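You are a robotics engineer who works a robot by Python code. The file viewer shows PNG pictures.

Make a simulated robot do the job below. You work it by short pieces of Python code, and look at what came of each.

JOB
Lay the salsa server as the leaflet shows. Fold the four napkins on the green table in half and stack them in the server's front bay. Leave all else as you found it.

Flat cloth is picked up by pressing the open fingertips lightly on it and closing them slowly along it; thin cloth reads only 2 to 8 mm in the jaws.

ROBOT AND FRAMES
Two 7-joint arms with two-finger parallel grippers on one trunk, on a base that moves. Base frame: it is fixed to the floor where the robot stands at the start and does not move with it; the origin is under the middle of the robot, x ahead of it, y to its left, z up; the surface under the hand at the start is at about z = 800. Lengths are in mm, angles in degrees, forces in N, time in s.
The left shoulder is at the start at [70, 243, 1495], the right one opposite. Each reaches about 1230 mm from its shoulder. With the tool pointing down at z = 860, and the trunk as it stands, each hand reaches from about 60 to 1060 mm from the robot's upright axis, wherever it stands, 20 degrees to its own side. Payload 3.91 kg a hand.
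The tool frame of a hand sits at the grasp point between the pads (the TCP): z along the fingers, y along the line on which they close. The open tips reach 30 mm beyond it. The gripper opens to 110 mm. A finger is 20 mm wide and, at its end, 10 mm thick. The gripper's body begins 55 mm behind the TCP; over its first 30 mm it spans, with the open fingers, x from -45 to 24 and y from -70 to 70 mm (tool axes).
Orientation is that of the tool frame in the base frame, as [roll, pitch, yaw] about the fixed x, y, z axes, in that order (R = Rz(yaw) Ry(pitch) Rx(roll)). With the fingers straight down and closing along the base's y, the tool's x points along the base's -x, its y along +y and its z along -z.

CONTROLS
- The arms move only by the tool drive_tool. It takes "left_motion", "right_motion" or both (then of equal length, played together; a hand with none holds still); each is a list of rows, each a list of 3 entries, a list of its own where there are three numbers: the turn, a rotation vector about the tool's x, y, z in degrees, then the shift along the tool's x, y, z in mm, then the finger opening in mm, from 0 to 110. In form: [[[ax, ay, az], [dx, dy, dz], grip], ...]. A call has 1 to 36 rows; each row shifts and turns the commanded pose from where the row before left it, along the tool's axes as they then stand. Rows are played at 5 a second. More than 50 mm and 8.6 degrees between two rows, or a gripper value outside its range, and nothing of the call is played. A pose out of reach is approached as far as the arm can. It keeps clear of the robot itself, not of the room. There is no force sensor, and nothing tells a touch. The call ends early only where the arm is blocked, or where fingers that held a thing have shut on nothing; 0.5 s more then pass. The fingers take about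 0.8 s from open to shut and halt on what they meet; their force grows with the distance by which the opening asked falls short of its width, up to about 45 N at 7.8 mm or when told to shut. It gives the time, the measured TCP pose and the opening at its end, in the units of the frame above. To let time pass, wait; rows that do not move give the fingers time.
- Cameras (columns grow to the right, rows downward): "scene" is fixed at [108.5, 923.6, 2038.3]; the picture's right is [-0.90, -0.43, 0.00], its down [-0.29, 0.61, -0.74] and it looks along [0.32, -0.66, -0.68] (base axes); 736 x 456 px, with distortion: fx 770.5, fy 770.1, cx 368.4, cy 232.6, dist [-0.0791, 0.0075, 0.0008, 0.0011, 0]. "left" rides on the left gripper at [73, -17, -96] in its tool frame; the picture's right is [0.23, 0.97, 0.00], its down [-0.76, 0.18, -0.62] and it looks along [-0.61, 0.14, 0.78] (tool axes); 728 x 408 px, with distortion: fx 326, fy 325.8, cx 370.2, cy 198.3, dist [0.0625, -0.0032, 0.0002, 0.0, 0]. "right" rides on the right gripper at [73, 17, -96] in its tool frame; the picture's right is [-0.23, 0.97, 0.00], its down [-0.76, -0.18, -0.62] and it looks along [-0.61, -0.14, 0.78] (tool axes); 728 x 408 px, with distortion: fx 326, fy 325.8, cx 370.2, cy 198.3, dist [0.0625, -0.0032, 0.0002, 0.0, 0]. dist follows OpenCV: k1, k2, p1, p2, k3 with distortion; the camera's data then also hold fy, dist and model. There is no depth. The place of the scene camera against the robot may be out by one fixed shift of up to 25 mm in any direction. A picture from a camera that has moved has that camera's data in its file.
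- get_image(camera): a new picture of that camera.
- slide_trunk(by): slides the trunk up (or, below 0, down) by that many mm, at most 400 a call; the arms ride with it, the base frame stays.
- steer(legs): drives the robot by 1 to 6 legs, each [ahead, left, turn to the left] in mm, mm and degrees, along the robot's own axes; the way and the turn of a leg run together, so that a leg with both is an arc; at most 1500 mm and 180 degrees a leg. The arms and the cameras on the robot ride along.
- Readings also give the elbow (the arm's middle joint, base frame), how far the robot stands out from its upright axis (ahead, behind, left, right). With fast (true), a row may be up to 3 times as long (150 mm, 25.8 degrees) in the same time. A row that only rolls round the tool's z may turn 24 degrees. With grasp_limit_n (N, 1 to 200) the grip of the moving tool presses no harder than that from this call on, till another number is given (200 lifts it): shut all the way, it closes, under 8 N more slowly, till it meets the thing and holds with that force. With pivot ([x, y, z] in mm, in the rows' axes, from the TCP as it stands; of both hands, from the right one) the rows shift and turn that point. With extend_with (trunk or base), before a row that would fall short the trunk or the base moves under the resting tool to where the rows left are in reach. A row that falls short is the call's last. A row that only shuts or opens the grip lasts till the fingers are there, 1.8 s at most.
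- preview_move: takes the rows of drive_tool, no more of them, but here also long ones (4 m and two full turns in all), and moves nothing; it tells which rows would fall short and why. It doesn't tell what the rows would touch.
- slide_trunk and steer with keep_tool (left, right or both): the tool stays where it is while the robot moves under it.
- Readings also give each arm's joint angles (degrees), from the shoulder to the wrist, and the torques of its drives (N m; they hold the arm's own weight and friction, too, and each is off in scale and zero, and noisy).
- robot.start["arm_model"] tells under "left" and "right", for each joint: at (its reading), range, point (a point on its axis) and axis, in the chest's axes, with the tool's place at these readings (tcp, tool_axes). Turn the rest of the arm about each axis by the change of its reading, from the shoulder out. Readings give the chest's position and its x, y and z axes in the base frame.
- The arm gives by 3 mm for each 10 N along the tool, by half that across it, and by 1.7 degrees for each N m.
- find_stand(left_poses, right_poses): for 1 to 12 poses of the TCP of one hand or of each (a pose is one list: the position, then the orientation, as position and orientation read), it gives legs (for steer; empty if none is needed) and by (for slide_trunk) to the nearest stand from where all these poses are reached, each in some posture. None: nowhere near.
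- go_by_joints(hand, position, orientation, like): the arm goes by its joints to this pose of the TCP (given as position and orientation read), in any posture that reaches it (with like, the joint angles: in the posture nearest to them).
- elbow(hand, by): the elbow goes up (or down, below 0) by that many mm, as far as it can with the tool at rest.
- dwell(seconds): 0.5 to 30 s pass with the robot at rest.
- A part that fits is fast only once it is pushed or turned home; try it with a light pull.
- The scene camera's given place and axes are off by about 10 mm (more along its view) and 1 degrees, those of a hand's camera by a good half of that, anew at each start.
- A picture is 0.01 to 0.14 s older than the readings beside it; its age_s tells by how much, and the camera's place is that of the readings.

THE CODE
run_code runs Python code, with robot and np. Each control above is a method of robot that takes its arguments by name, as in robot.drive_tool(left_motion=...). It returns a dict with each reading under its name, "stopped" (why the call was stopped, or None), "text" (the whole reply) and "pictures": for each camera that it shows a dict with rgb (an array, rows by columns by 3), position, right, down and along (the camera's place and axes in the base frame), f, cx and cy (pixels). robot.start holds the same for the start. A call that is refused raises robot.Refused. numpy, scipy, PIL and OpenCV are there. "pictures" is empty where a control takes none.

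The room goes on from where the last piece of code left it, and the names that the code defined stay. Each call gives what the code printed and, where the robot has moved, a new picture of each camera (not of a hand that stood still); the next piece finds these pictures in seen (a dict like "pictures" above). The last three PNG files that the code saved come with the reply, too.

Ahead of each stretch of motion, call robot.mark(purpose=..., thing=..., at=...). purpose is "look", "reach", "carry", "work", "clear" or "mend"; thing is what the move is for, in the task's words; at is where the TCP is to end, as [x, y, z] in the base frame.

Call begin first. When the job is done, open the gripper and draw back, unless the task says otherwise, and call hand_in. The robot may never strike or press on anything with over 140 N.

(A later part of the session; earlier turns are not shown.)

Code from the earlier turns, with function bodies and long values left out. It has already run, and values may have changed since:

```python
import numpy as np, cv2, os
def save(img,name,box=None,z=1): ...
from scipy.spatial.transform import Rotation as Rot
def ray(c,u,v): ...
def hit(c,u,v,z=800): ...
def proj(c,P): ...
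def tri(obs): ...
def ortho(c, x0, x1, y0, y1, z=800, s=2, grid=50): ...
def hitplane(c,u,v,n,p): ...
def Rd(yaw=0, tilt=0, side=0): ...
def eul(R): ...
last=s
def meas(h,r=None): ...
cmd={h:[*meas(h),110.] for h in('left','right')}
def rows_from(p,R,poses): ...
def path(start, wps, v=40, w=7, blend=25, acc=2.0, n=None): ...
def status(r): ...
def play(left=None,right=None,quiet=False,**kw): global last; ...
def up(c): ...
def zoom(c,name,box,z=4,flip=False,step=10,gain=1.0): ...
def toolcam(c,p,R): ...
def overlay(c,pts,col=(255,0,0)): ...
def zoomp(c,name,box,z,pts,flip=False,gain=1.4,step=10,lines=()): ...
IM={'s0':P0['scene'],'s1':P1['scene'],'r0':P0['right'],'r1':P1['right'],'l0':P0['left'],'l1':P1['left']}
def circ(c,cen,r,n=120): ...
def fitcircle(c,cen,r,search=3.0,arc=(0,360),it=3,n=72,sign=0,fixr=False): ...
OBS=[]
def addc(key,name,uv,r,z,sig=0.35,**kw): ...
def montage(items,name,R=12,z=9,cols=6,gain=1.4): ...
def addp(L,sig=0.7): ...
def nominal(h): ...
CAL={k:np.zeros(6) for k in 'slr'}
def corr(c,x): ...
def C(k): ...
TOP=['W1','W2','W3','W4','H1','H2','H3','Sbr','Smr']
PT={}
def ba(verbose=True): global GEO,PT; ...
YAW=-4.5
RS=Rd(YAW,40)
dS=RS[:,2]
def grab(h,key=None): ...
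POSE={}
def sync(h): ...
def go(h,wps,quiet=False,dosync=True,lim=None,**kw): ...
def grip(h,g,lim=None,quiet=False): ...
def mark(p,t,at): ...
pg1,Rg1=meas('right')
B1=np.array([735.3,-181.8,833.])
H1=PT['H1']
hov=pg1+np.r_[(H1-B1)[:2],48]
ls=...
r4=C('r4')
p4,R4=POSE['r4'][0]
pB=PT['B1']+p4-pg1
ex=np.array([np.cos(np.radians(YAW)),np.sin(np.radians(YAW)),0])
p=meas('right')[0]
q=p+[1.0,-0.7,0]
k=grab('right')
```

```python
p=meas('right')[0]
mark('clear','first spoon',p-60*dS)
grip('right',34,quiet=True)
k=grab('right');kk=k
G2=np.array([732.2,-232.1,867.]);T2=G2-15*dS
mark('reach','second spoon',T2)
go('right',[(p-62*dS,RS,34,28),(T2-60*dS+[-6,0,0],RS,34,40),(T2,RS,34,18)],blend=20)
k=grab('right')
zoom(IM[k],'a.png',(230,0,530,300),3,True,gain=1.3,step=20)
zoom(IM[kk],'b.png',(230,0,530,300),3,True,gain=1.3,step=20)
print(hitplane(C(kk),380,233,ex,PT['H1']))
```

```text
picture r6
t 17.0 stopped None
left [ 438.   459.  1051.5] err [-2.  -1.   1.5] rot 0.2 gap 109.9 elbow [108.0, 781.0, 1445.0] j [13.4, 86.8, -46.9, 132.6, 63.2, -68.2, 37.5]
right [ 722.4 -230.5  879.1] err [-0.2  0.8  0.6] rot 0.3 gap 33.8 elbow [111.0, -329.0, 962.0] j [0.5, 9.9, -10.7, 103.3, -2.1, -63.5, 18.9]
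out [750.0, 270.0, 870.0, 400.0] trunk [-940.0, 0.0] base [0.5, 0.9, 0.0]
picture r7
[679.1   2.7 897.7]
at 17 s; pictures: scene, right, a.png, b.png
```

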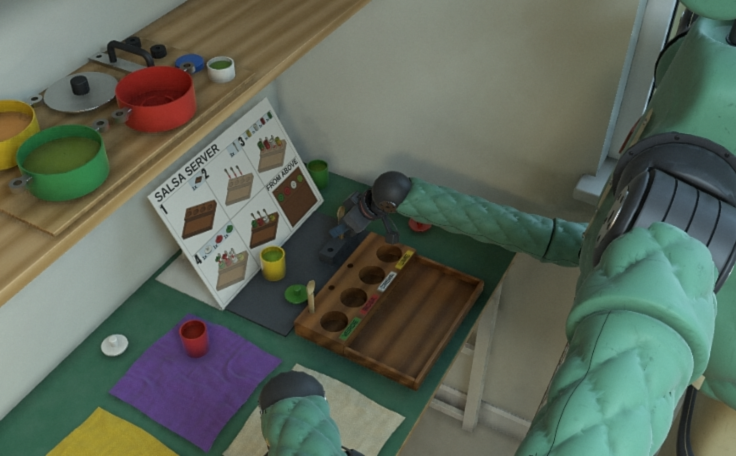

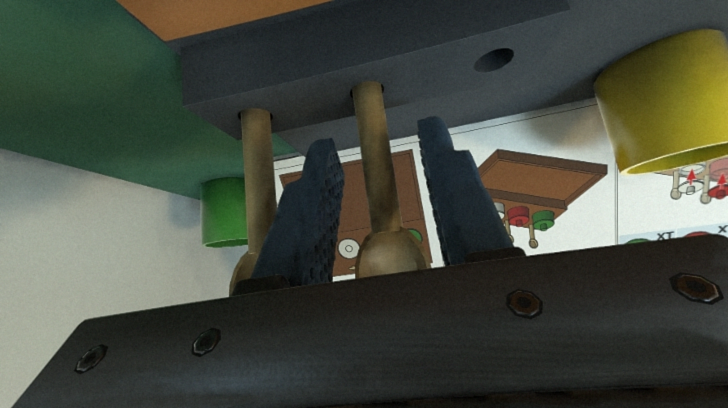

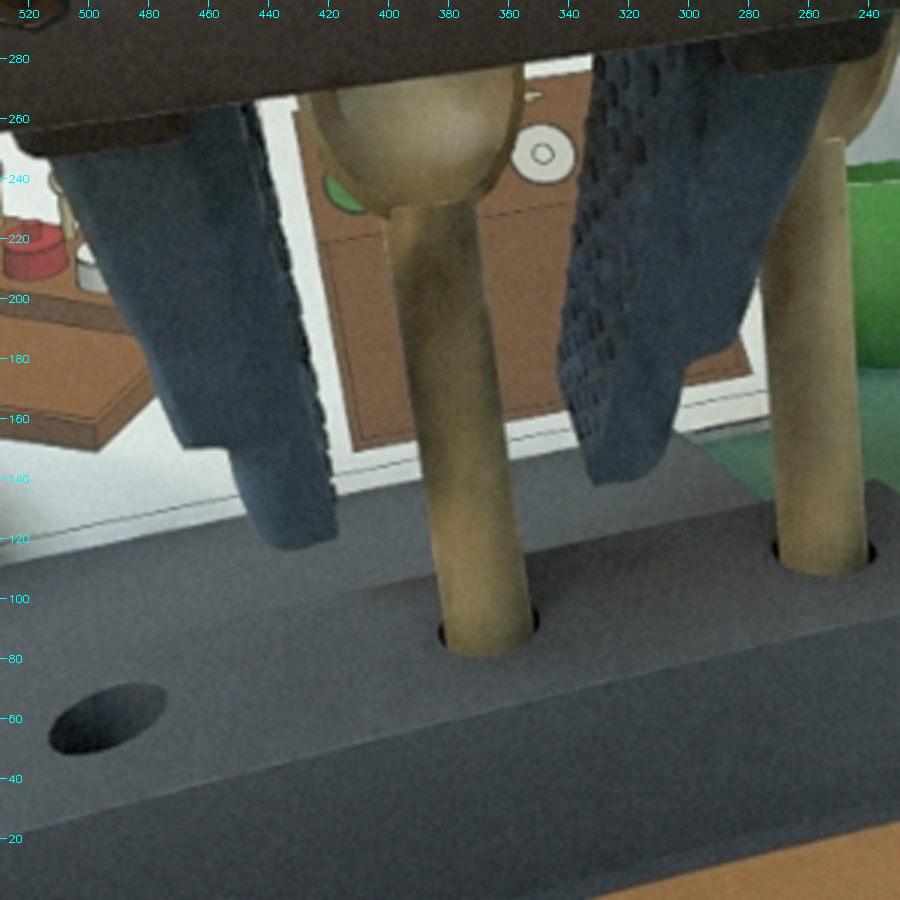

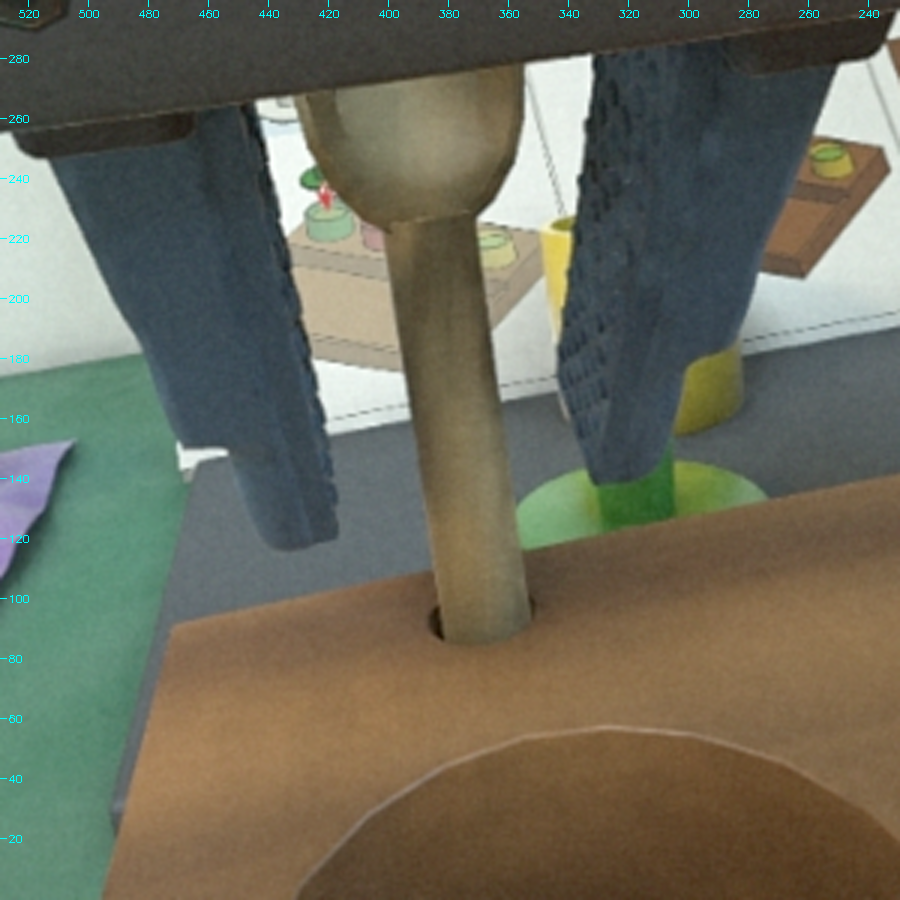

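```python
ks=grab('scene');sc_=C(ks)
wn=np.array([np.sin(np.radians(4)),np.cos(np.radians(4)),0]);wp=np.array([353,-443,800])
for uv in[(598,165),(640,10),(578,185),(600,195),(585,175),(615,160),(672,10)]:print(uv,hitplane(sc_,*uv,wn,wp),hitplane(sc_,*uv,wn,wp+30*wn))
zoom(IM['s1'],'a.png',(480,0,736,330),3,False,gain=1.4,step=20)
AM=robot.start['arm_model']
def fk(h,q,r=None):
    r=r or last;m=AM[h];T=np.eye(4);pts=[]
    for i in range(7):
        a=np.array(m['axis'][i]);p=np.array(m['point'][i]);pts.append((T@np.r_[p,1])[:3])
        Rr=Rot.from_rotvec(a/np.linalg.norm(a)*(q[i]-m['at'][i]),degrees=True).as_matrix();M=np.eye(4);M[:3,:3]=Rr;M[:3,3]=p-Rr@p;T=T@M
    pts.append((T@np.r_[m['tcp'],1])[:3])
    A=np.array(r['chest axes']).T;return np.array(pts)@A.T+np.array(r['chest position']),A@T[:3,:3]@np.array(m['tool_axes']).T
print(fk('right',last['right_joint angles']),meas('right'))
```

```text
picture s2
(598, 165) [ 223.1 -433.9 1077.6] [ 220.5 -403.7 1099.4]
(640, 10) [ 217.1 -433.5 1432.8] [ 214.7 -403.3 1446.7]
(578, 185) [ 254.1 -436.1 1010.6] [ 250.8 -405.8 1033.9]
(600, 195) [ 203.3 -432.5 1003.7] [ 201.1 -402.3 1027.2]
(585, 175) [ 244.6 -435.4 1042.2] [ 241.5 -405.1 1064.7]
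(615, 160) [ 192.  -431.7 1102.8] [ 190.1 -401.5 1124. ]
(672, 10) [ 163.  -429.7 1447.3] [ 161.7 -399.6 1460.9]
(array([[  69.1, -152.3, 1495.6],
       [  69.1, -238.9, 1495.8],
       [  70.5, -267.2, 1336. ],
       [ 110.6, -326.5,  962.5],
       [ 271.7, -296.4,  959.2],
       [ 595.7, -222.4, 1028.5],
       [ 631. , -225. ,  986.4],
       [ 717.7, -231.6,  883.1]]), array([[-0.8,  0.1,  0.6],
       [ 0.1,  1. , -0. ],
       [-0.6,  0. , -0.8]])) (array([ 722.4, -230.5,  879.1]), array([[-0.8,  0.1,  0.6],
       [ 0.1,  1. , -0. ],
       [-0.6, -0. , -0.8]]))
at 17 s; pictures: a.png
```

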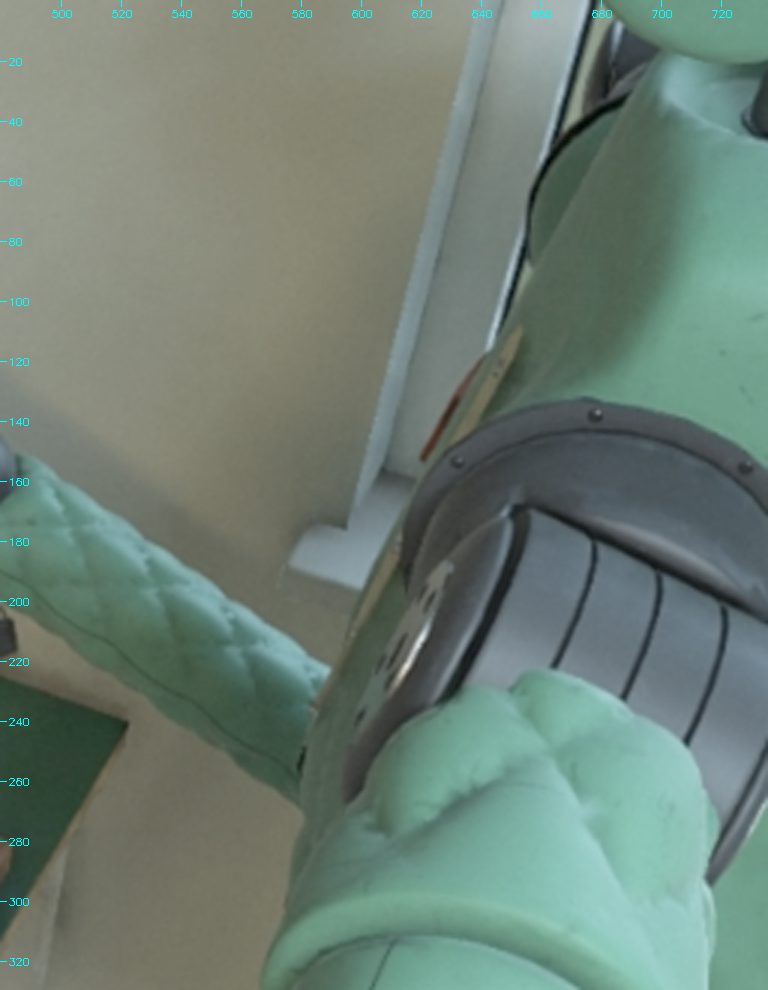

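```python
tr=corr(nominal('r'),CAL['r']);tl=corr(nominal('l'),CAL['l'])
for uv in[(82,320),(400,270),(712,236)]:print('housing r',uv,hitplane(tr,*uv,[0,0,1],[0,0,-55]),hitplane(tr,*uv,[1,0,0],[24,0,0]))
for uv in[(114,241),(617,312),(30,337)]:print('housing l',uv,hitplane(tl,*uv,[0,0,1],[0,0,-55]),hitplane(tl,*uv,[1,0,0],[24,0,0]))
for uv in[(229,287),(530,250),(247,275),(520,247),(470,151),(452,150),(283,187),(301,179)]:print('gap37',uv,hitplane(tr,*uv,[1,0,0],[10,0,0]),hitplane(tr,*uv,[1,0,0],[13,0,0]))
zoom(IM['l1'],'a.png',(0,190,200,408),5,False,gain=1.8,step=20)
zoom(IM['s1'],'b.png',(395,125,505,260),8,False,gain=1.8,step=10)
zoom(IM['s0'],'c.png',(475,130,575,275),7,False,gain=1.8,step=10)
```

```text
housing r (82, 320) [ 22.6 -55.2 -55. ] [ 24.  -53.2 -56.1]
housing r (400, 270) [ 23.4   7.8 -55. ] [ 24.    7.9 -55.5]
housing r (712, 236) [ 22.3  54.2 -55. ] [ 24.   52.7 -56.4]
housing l (114, 241) [ 22.1 -54.9 -55. ] [ 24.  -53.6 -56.6]
housing l (617, 312) [ 23.5  53.6 -55. ] [ 24.   53.  -55.4]
housing l (30, 337) [-17.4 -80.  -55. ] [ 24.  -53.6 -74.4]
gap37 (229, 287) [ 10.  -36.5 -41.7] [ 13.  -34.  -44.3]
gap37 (530, 250) [ 10.   34.3 -43.2] [ 13.   33.2 -45.7]
gap37 (247, 275) [ 10.  -32.8 -38.7] [ 13.  -30.4 -41.4]
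gap37 (520, 247) [ 10.   32.7 -42.1] [ 13.   31.7 -44.6]
gap37 (470, 151) [10.  31.6 -0.4] [13.  30.7 -5.1]
gap37 (452, 150) [10.  26.5  2.2] [13.  25.8 -2.6]
gap37 (283, 187) [ 10.  -31.8  -1.3] [ 13.  -29.5  -5.9]
gap37 (301, 179) [ 10.  -25.9   1.7] [ 13.  -23.9  -3.1]
at 17 s; pictures: a.png, b.png, c.png
```

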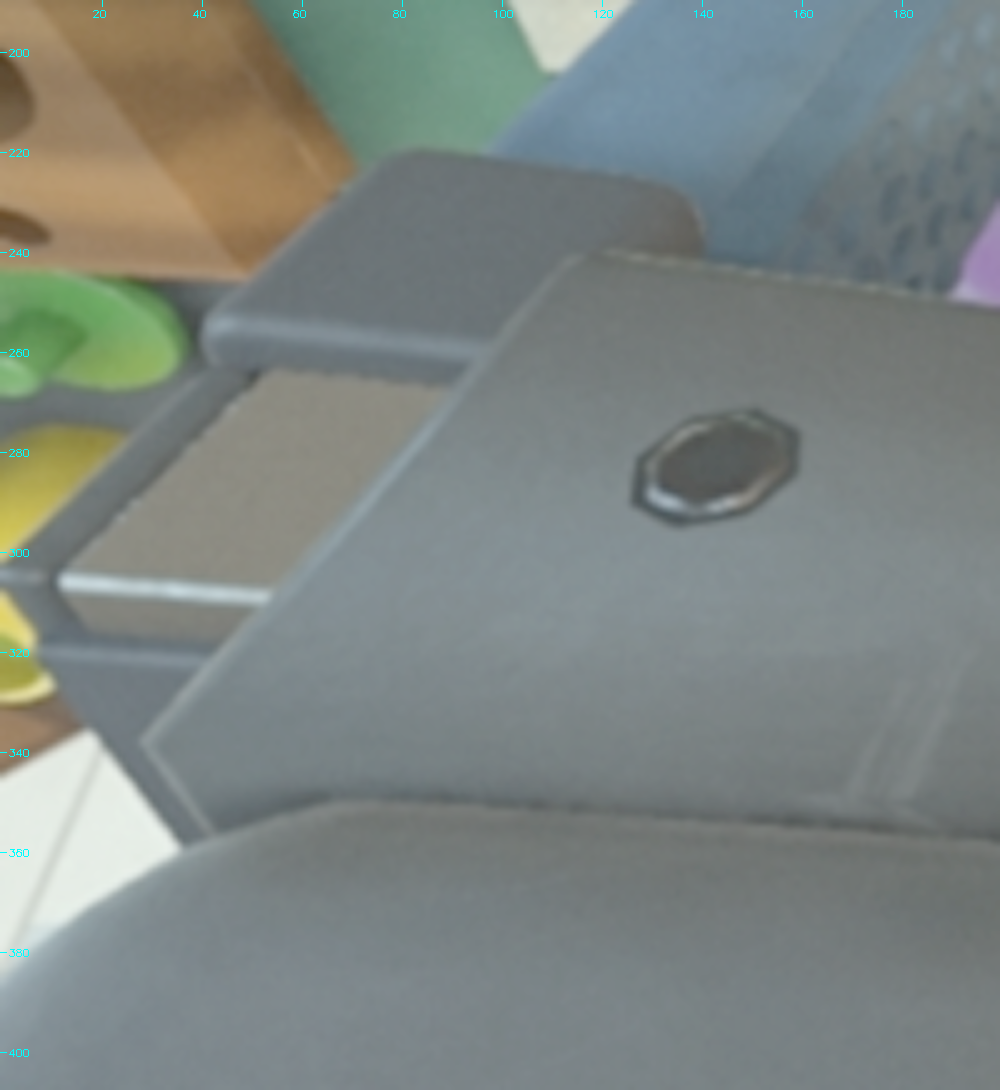

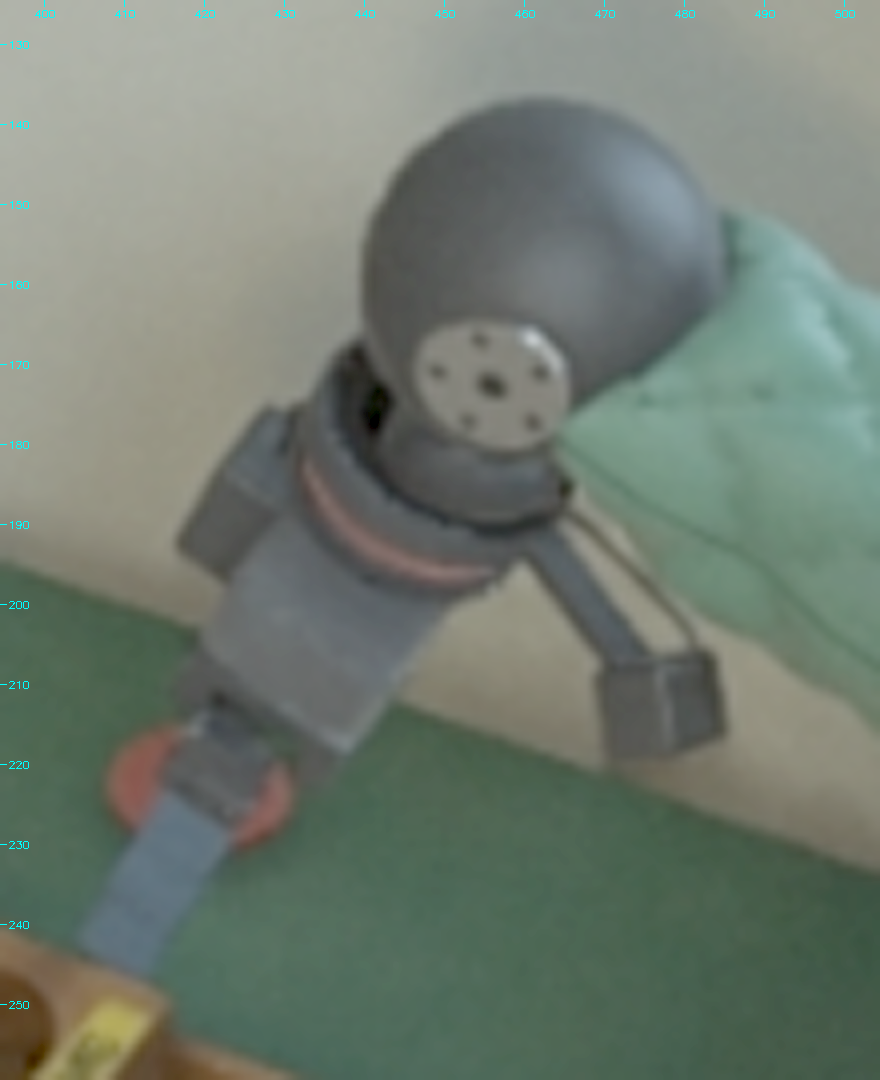

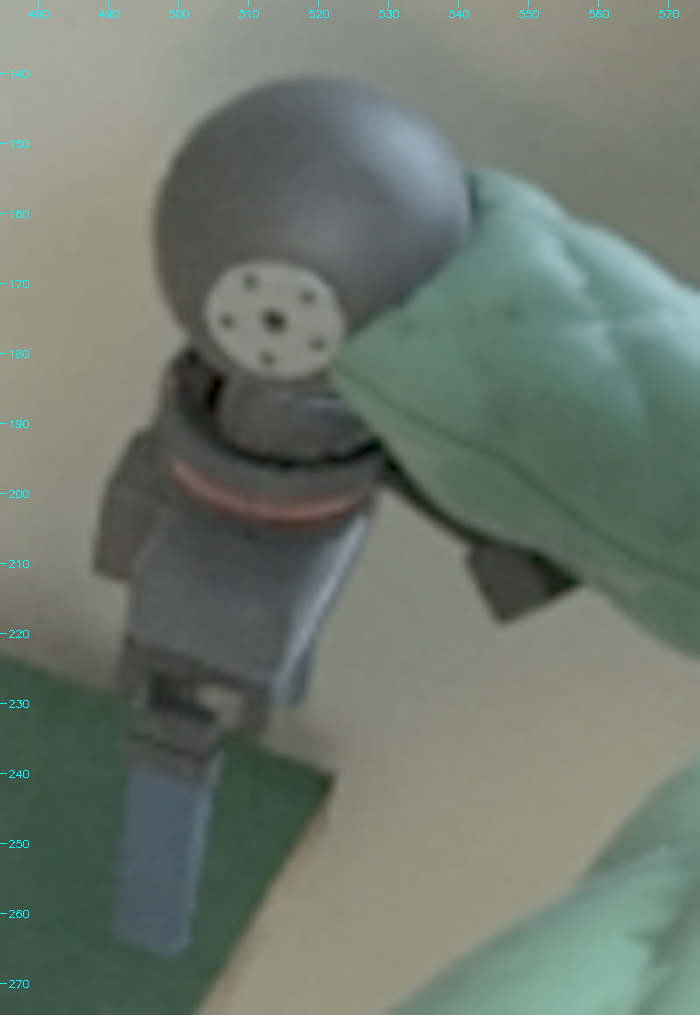

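```python
mark('reach','second spoon',T2)
grip('right',0,30,quiet=True)
pg2,_=meas('right');print(pg2,last['right_finger_gap'])
k=grab('right')
B2=PT['B2'];H2=PT['H2']
hov=pg2+np.r_[(H2-B2)[:2],48]
mark('carry','second spoon',hov-[0,0,44])
sync('right');sync('left')
pl=path(cmd['left'],[((600,230,1020),Rd(-12,0),110)],v=36)
pr=path(cmd['right'],[(pg2+[0,0,56],None,None,16),([hov[0],pg2[1],pg2[2]+58],None,None,20)],blend=10,n=len(pl))
r=play(left=pl,right=pr)
```

```text
[ 722.6 -230.9  878.7] 10.8
picture r8
t: 21.1
left_position: [549.8, 302.5, 1030.2]
left_orientation: [-179.9, 0.2, 168.0]
left_finger_gap: 109.9
left_joint angles: [26.1, 58.4, -49.2, 125.0, 55.9, -91.5, 42.5]
left_joint torques: [24.23, 21.78, 12.93, 8.83, -0.13, -0.16, 0.04]
left_elbow: [227.0, 688.0, 1230.0]
right_position: [703.2, -227.4, 937.8]
right_orientation: [-179.9, 40.0, 175.8]
right_finger_gap: 10.8
right_joint angles: [-0.9, 6.8, -7.7, 111.1, -2.8, -70.0, 14.6]
right_joint torques: [12.88, 3.55, 2.14, 24.46, -0.36, 0.85, 0.12]
right_elbow: [98.0, -302.0, 957.0]
left joints allow a turn about the tool's z of: [220.0, -150.0]
right joints allow a turn about the tool's z of: [30.0, -300.0]
trunk travel left (down, up): [-941.0, -1.0]
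robot x, y, heading: [0.4, 0.9, 0.0]
stands out: [730.0, 270.0, 790.0, 370.0]
chest position: [8.5, 4.4, 1494.8]
chest axes: [[1.0, 0.0001, -0.0057], [-0.0001, 1.0, -0.0031], [0.0057, 0.0031, 1.0]]
stopped in row 8 (right hand): the arm was blocked; the commanded pose is now the measured one
t 21.1 stopped stopped in row 8 (right hand): the arm was blocked; the commanded pose is now the measured one
left [ 549.8  302.5 1030.2] err [0. 0. 0.] rot 0.0 gap 109.9 elbow [227.0, 688.0, 1230.0] j [26.1, 58.4, -49.2, 125.0, 55.9, -91.5, 42.5]
right [ 703.2 -227.4  937.8] err [0. 0. 0.] rot 0.0 gap 10.8 elbow [98.0, -302.0, 957.0] j [-0.9, 6.8, -7.7, 111.1, -2.8, -70.0, 14.6]
out [730.0, 270.0, 790.0, 370.0] trunk [-941.0, -1.0] base [0.4, 0.9, 0.0]
at 21 s; pictures: scene, right, left
```

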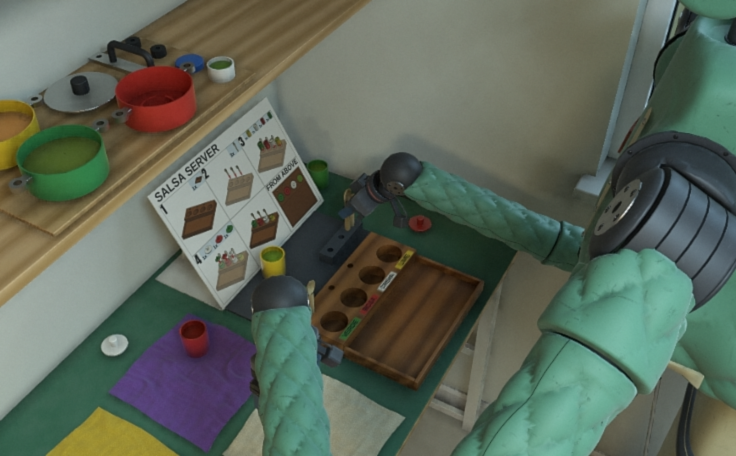

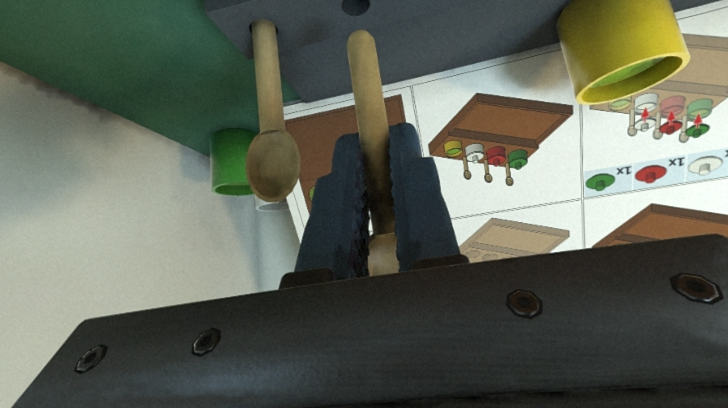

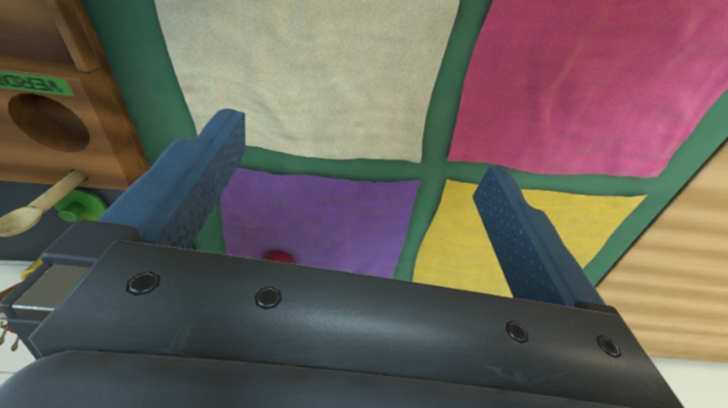

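```python
mark('carry','second spoon',[703,-67,938])
r=robot.steer(legs=[[0,160,0]]);last=r;print(r['text'])
for h in('left','right'): cmd[h][0],cmd[h][1]=meas(h)
k=grab('right');kl=grab('left');ks=grab('scene')
zoomp(C(k),'a.png',(0,0,728,200),2,[],lines=[circ(C(k),PT[n],7.1) for n in('H1','H2','H3','B1','B2','B3')],step=20)
```

```text
t: 23.0
left_position: [550.2, 460.6, 1031.6]
left_orientation: [179.9, 0.2, 168.0]
left_finger_gap: 109.9
left_joint angles: [26.2, 58.1, -49.3, 125.1, 55.8, -91.8, 42.7]
left_joint torques: [23.48, 23.19, 13.07, 8.21, -0.09, -0.31, 0.06]
left_elbow: [229.0, 850.0, 1228.0]
right_position: [703.5, -68.6, 936.3]
right_orientation: [179.8, 40.0, 175.5]
right_finger_gap: 10.8
right_joint angles: [-0.9, 7.0, -7.6, 111.1, -2.5, -69.9, 14.6]
right_joint torques: [13.39, 1.38, 1.43, 25.47, -0.3, 0.78, 0.12]
right_elbow: [98.0, -140.0, 958.0]
trunk travel left (down, up): [-941.0, -1.0]
robot x, y, heading: [3.5, 161.3, 0.0]
stands out: [730.0, 270.0, 780.0, 370.0]
chest position: [8.9, 163.8, 1494.8]
chest axes: [[1.0, -0.0003, -0.0059], [0.0003, 1.0, -0.0001], [0.0059, 0.0001, 1.0]]
picture r9
picture l2
picture s3
at 23 s; pictures: scene, right, left, a.png
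```

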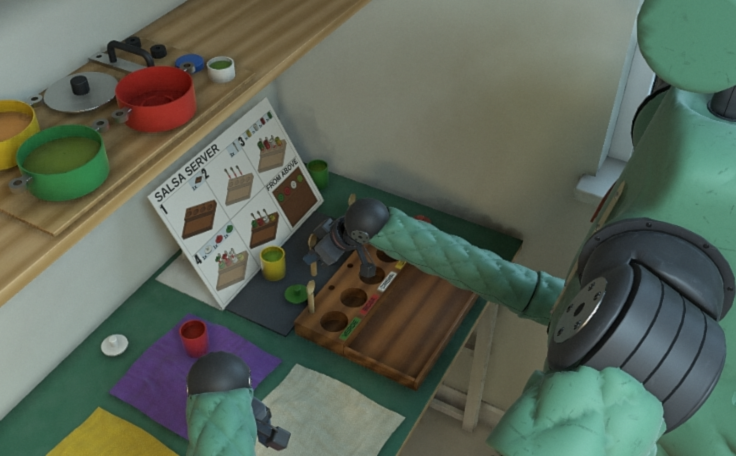

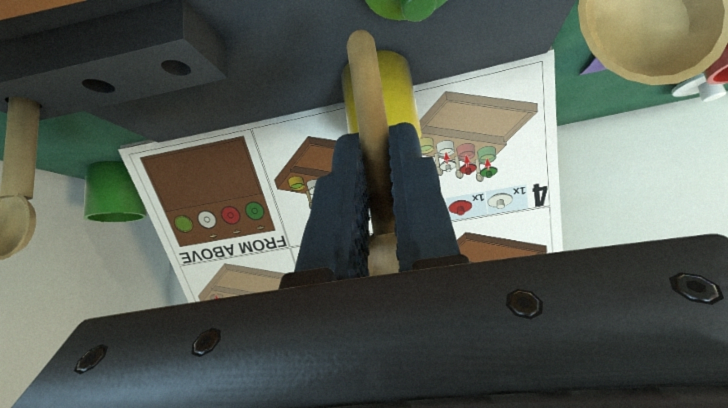

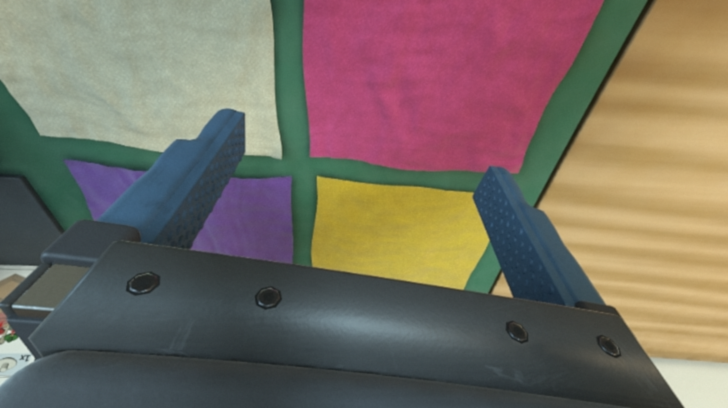

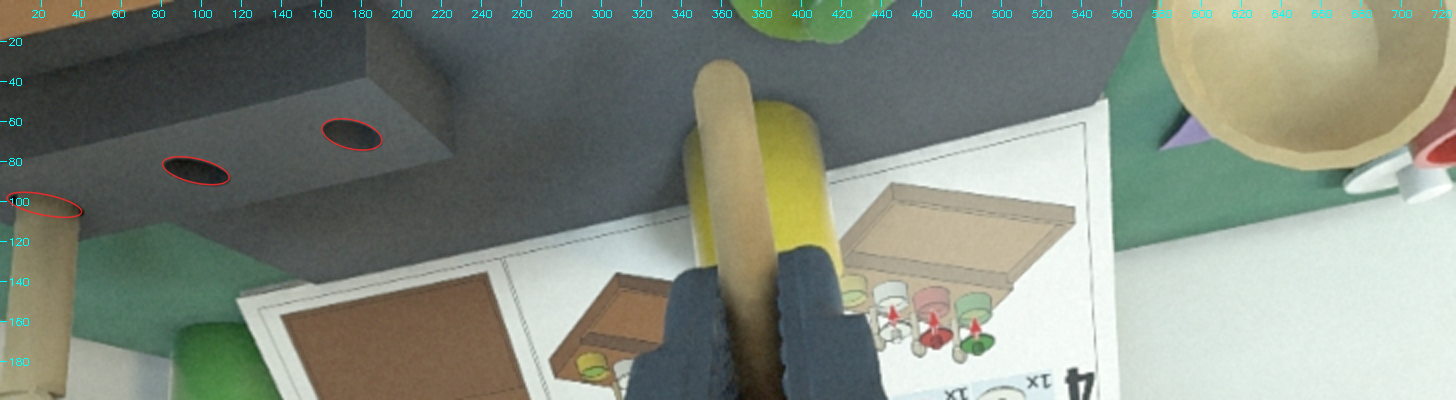

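```python
hov=pg2+np.r_[(PT['H2']-PT['B2'])[:2],46]
mark('carry','second spoon',hov-[0,0,42])
cmd['right'][1]=meas('right')[1]
go('right',[(hov,RS,None,20)])
def spooncheck(Hn,Bn,pg):
    k=grab('right');c=C(k);p=meas('right')[0]
    cen,rr,q,res=fitcircle(c,PT[Hn],7.1,search=4,sign=1)
    pB=PT[Bn]+p-pg
    tip=hitplane(c,360,43,ex,pB)
    print('hole',cen,rr,'spoon',pB,tip,'shift',(cen-tip)[:2])
    zoomp(c,'a.png',(280,0,460,150),5,[(360,43)],True,lines=[circ(c,cen,rr)])
    return (cen-tip)[:2]
sh=spooncheck('H2','B2',pg2)
```

```text
t 25.1 stopped None
left [ 550.7  463.5 1030.9] err [ 0.5  2.9 -0.7] rot 0.1 gap 109.9 elbow [229.0, 850.0, 1229.0] j [26.2, 58.2, -49.3, 125.0, 55.9, -91.7, 42.6]
right [664.4 -66.5 925.9] err [0.5 4.  1.2] rot 0.2 gap 10.8 elbow [57.0, -142.0, 957.0] j [-5.3, 7.2, -7.6, 114.1, -3.3, -68.7, 15.0]
out [690.0, 270.0, 780.0, 370.0] trunk [-941.0, -1.0] base [3.5, 161.1, 0.0]
picture r10
hole [673.4 -71.7 841.1] 7.1589675648557325 spoon [673.8 -67.4 880.5] [673.8 -67.5 858.3] shift [-0.3 -4.2]
at 25 s; pictures: scene, right, a.png
```

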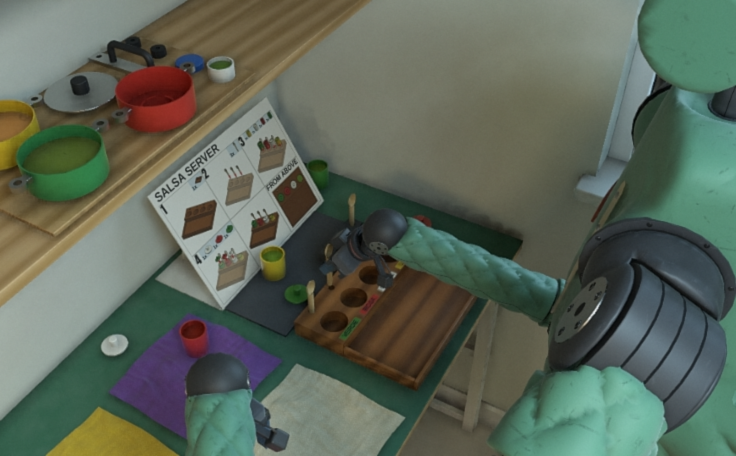

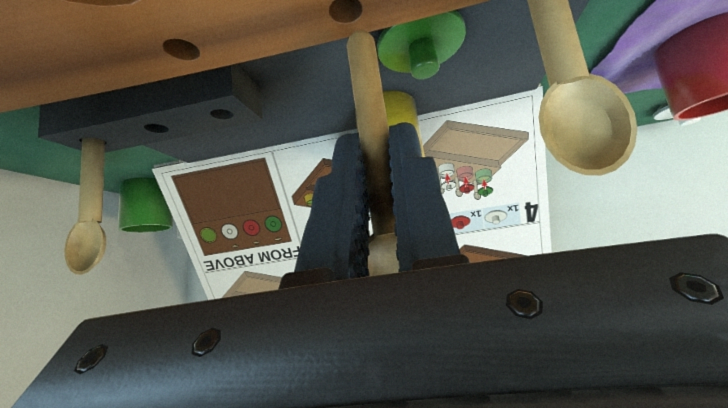

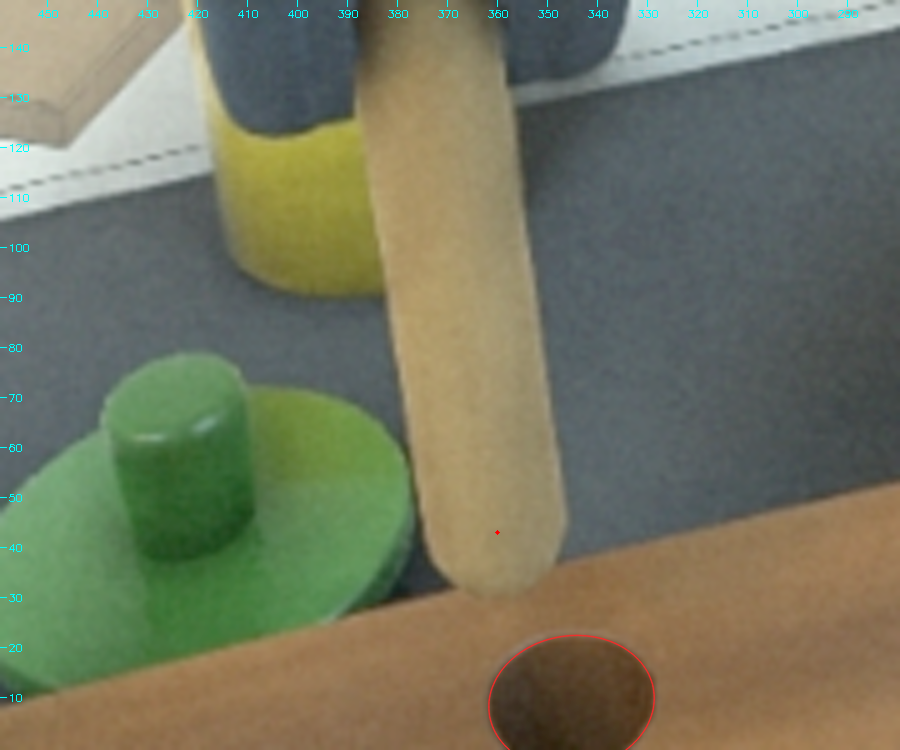

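```python
p=meas('right')[0];q=p+np.r_[sh,0]
mark('carry','second spoon',q-[0,0,42.5])
go('right',[(q-[0,0,4],None,None,5),(q-[0,0,42.5],None,None,10)],blend=2)
k=grab('right')
zoom(IM[k],'a.png',(280,30,460,260),4,True,gain=1.3,step=10)
print(robot.get_image(camera='scene').keys())
```

```text
t 27.0 stopped None
left [ 550.6  463.5 1031. ] err [ 0.4  2.9 -0.6] rot 0.1 gap 109.9 elbow [229.0, 850.0, 1229.0] j [26.2, 58.2, -49.3, 125.0, 55.9, -91.7, 42.6]
right [664.5 -71.4 882.8] err [ 0.4 -0.7 -0.6] rot 0.2 gap 10.8 elbow [48.0, -143.0, 958.0] j [-6.2, 7.3, -7.4, 109.9, -3.5, -63.7, 15.3]
out [690.0, 270.0, 780.0, 370.0] trunk [-941.0, -1.0] base [3.5, 161.1, 0.0]
picture r11
dict_keys(['stopped', 'text', 'taken', 'pictures'])
at 27 s; pictures: scene, right, a.png
```

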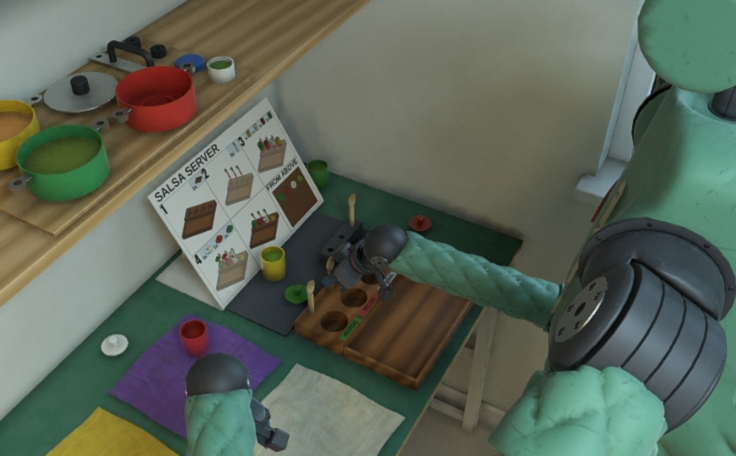

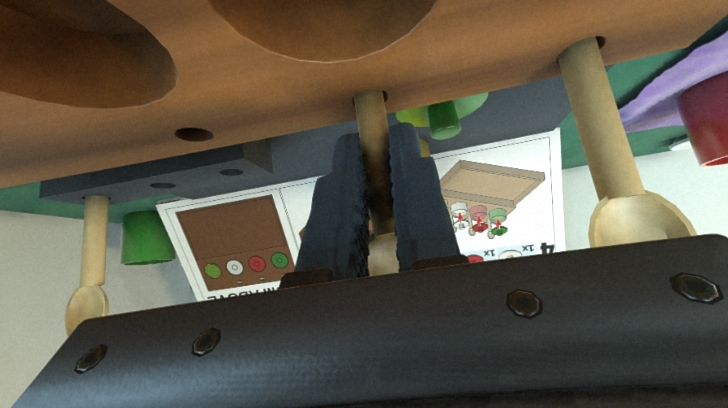

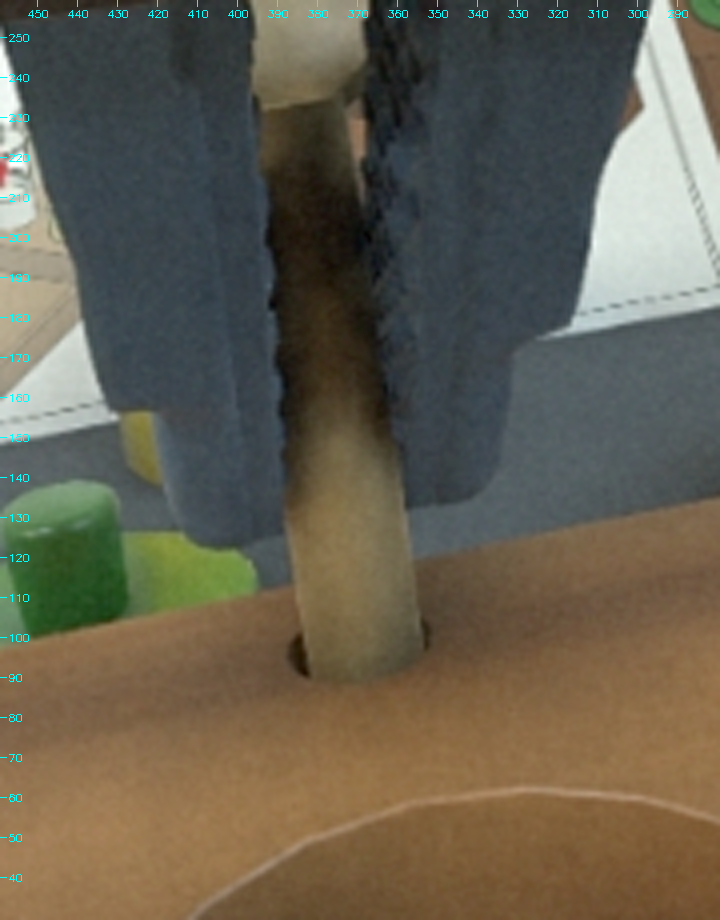

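```python
p=meas('right')[0]
mark('clear','second spoon',p-60*dS)
grip('right',34,quiet=True)
G3=np.array([728.9,-281.2,867.]);T3=G3-15*dS
mark('reach','third spoon',T3)
go('right',[(p-62*dS,RS,34,28),(T3-60*dS+[-6,0,0],RS,34,40),(T3,RS,34,18)],blend=20)
k=grab('right')
zoom(IM[k],'a.png',(230,0,530,300),3,True,gain=1.3,step=20)
```

```text
t 30.9 stopped None
left [ 550.7  463.2 1031.1] err [ 0.5  2.6 -0.5] rot 0.1 gap 109.9 elbow [228.0, 851.0, 1230.0] j [26.1, 58.3, -49.2, 125.0, 56.0, -91.5, 42.5]
right [ 719.1 -280.8  879.3] err [-0.2 -0.4  0.8] rot 0.3 gap 33.6 elbow [93.0, -268.0, 988.0] j [-1.6, 20.2, 2.6, 100.0, 16.4, -58.6, 6.2]
out [750.0, 270.0, 780.0, 510.0] trunk [-941.0, -1.0] base [3.5, 161.1, 0.0]
picture r12
at 31 s; pictures: scene, right, a.png
```

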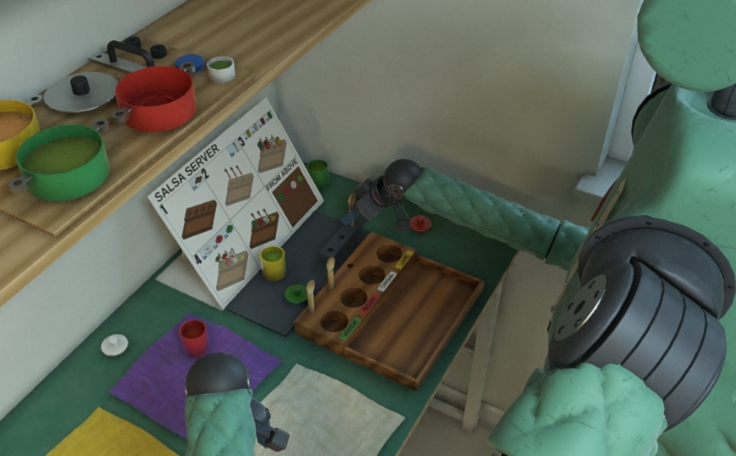

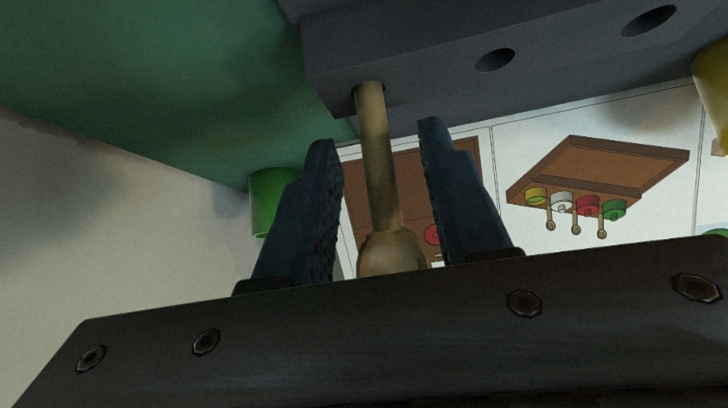

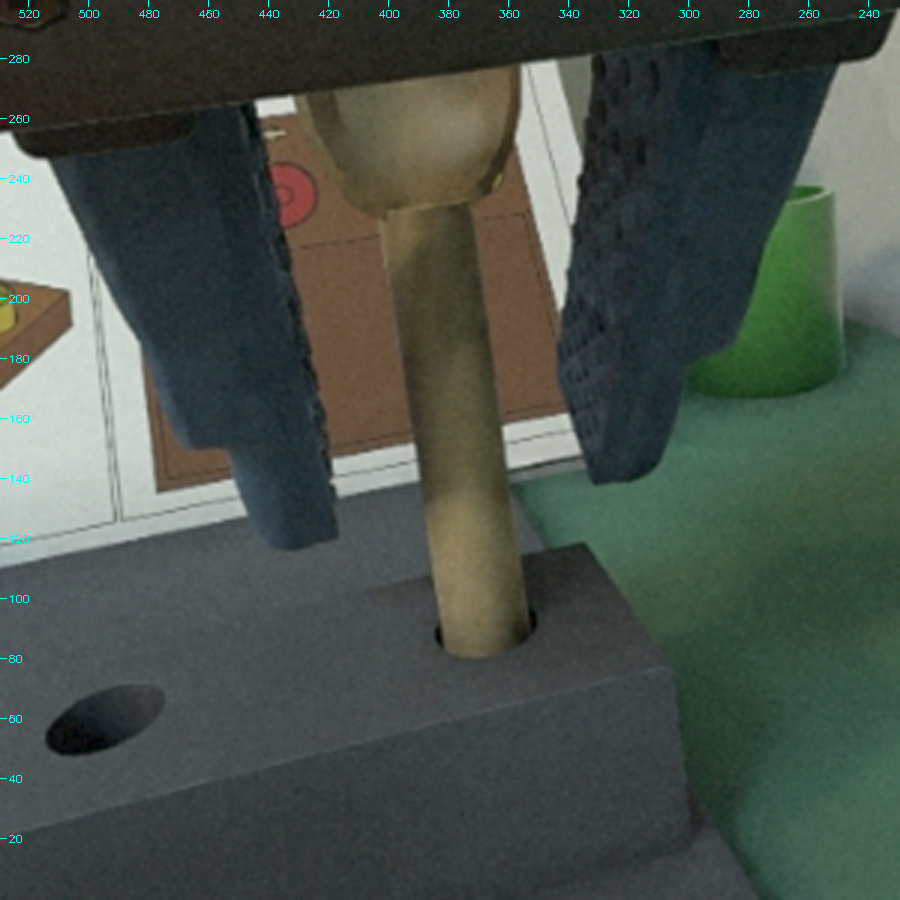

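```python
grip('right',0,30,quiet=True)
pg3,_=meas('right');print(pg3,last['right_finger_gap'])
k=grab('right');k3=k
hov=pg3+np.r_[(PT['H3']-PT['B3'])[:2],46]
mark('carry','third spoon',hov-[0,0,42])
go('right',[(pg3+[0,0,56],None,None,18),(hov+[0,0,10],None,None,32),(hov,None,None,12)],blend=12)
sh=spooncheck('H3','B3',pg3)
```

```text
[ 718.8 -281.   879.2] 10.8
picture r13
t 35.1 stopped None
left [ 550.6  463.4 1031. ] err [ 0.4  2.8 -0.6] rot 0.1 gap 109.9 elbow [228.0, 851.0, 1229.0] j [26.2, 58.2, -49.2, 124.9, 56.0, -91.6, 42.5]
right [ 657.1 -148.4  924.7] err [-0.3  0.5 -0.5] rot 0.3 gap 10.8 elbow [43.0, -203.0, 968.0] j [-6.9, 13.4, -2.8, 114.4, 4.5, -66.7, 13.2]
out [680.0, 270.0, 780.0, 440.0] trunk [-941.0, -1.0] base [3.6, 161.1, 0.0]
picture r14
hole [ 667.5 -149.1  841.1] 7.1746184348017135 spoon [ 666.9 -148.6  879.3] [ 666.8 -149.3  857.2] shift [0.7 0.2]
at 35 s; pictures: scene, right, a.png
```

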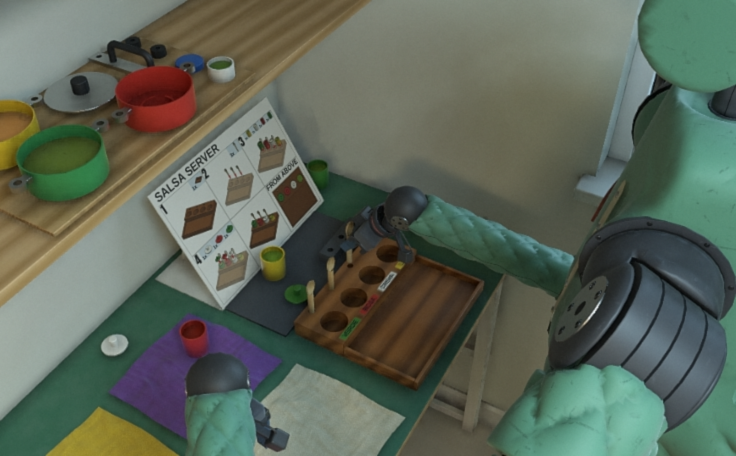

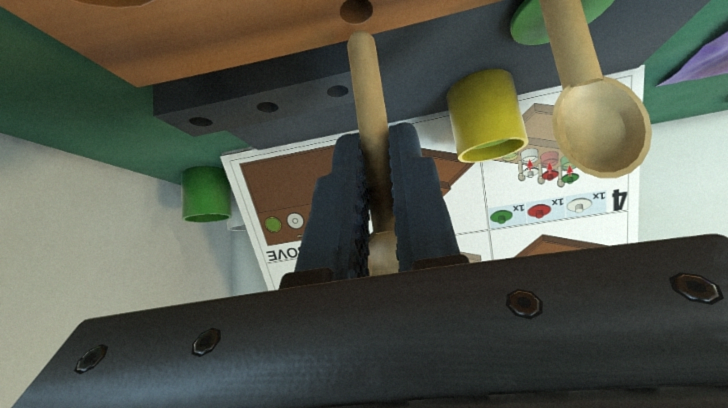

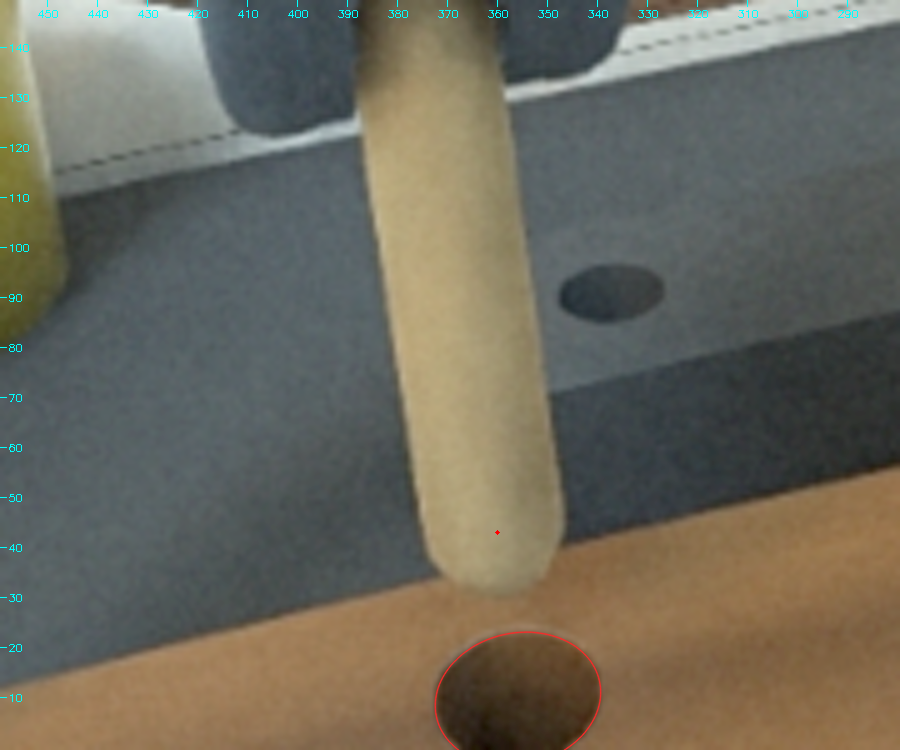

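```python
p=meas('right')[0];q=p+[0.6,0,0]
go('right',[(q-[0,0,8],None,None,8),(q-[0,0,42],None,None,10)],blend=2)
k=grab('right')
ok=np.abs(IM[k]['rgb'][150:260,362:395].astype(float)-IM['r14']['rgb'][150:260,362:395]).mean();print(ok)
zoom(IM[k],'a.png',(280,30,460,260),4,True,gain=1.3,step=10)
zoom(IM['r14'],'b.png',(160,140,300,300),6,True,gain=1.2)
zoom(IM['r10'],'c.png',(100,150,240,310),6,True,gain=1.2)
```

```text
t 36.7 stopped None
left [ 550.6  463.4 1031.1] err [ 0.4  2.8 -0.5] rot 0.1 gap 109.9 elbow [228.0, 851.0, 1229.0] j [26.2, 58.2, -49.2, 124.9, 56.0, -91.6, 42.5]
right [ 657.4 -148.6  883.1] err [-0.3 -0.2  0.4] rot 0.3 gap 10.8 elbow [37.0, -198.0, 968.0] j [-7.6, 12.9, -3.2, 110.3, 3.8, -61.9, 13.2]
out [680.0, 270.0, 780.0, 430.0] trunk [-941.0, -1.0] base [3.6, 161.1, 0.0]
picture r15
7.28852157943067
at 37 s; pictures: scene, right, a.png, b.png, c.png
```

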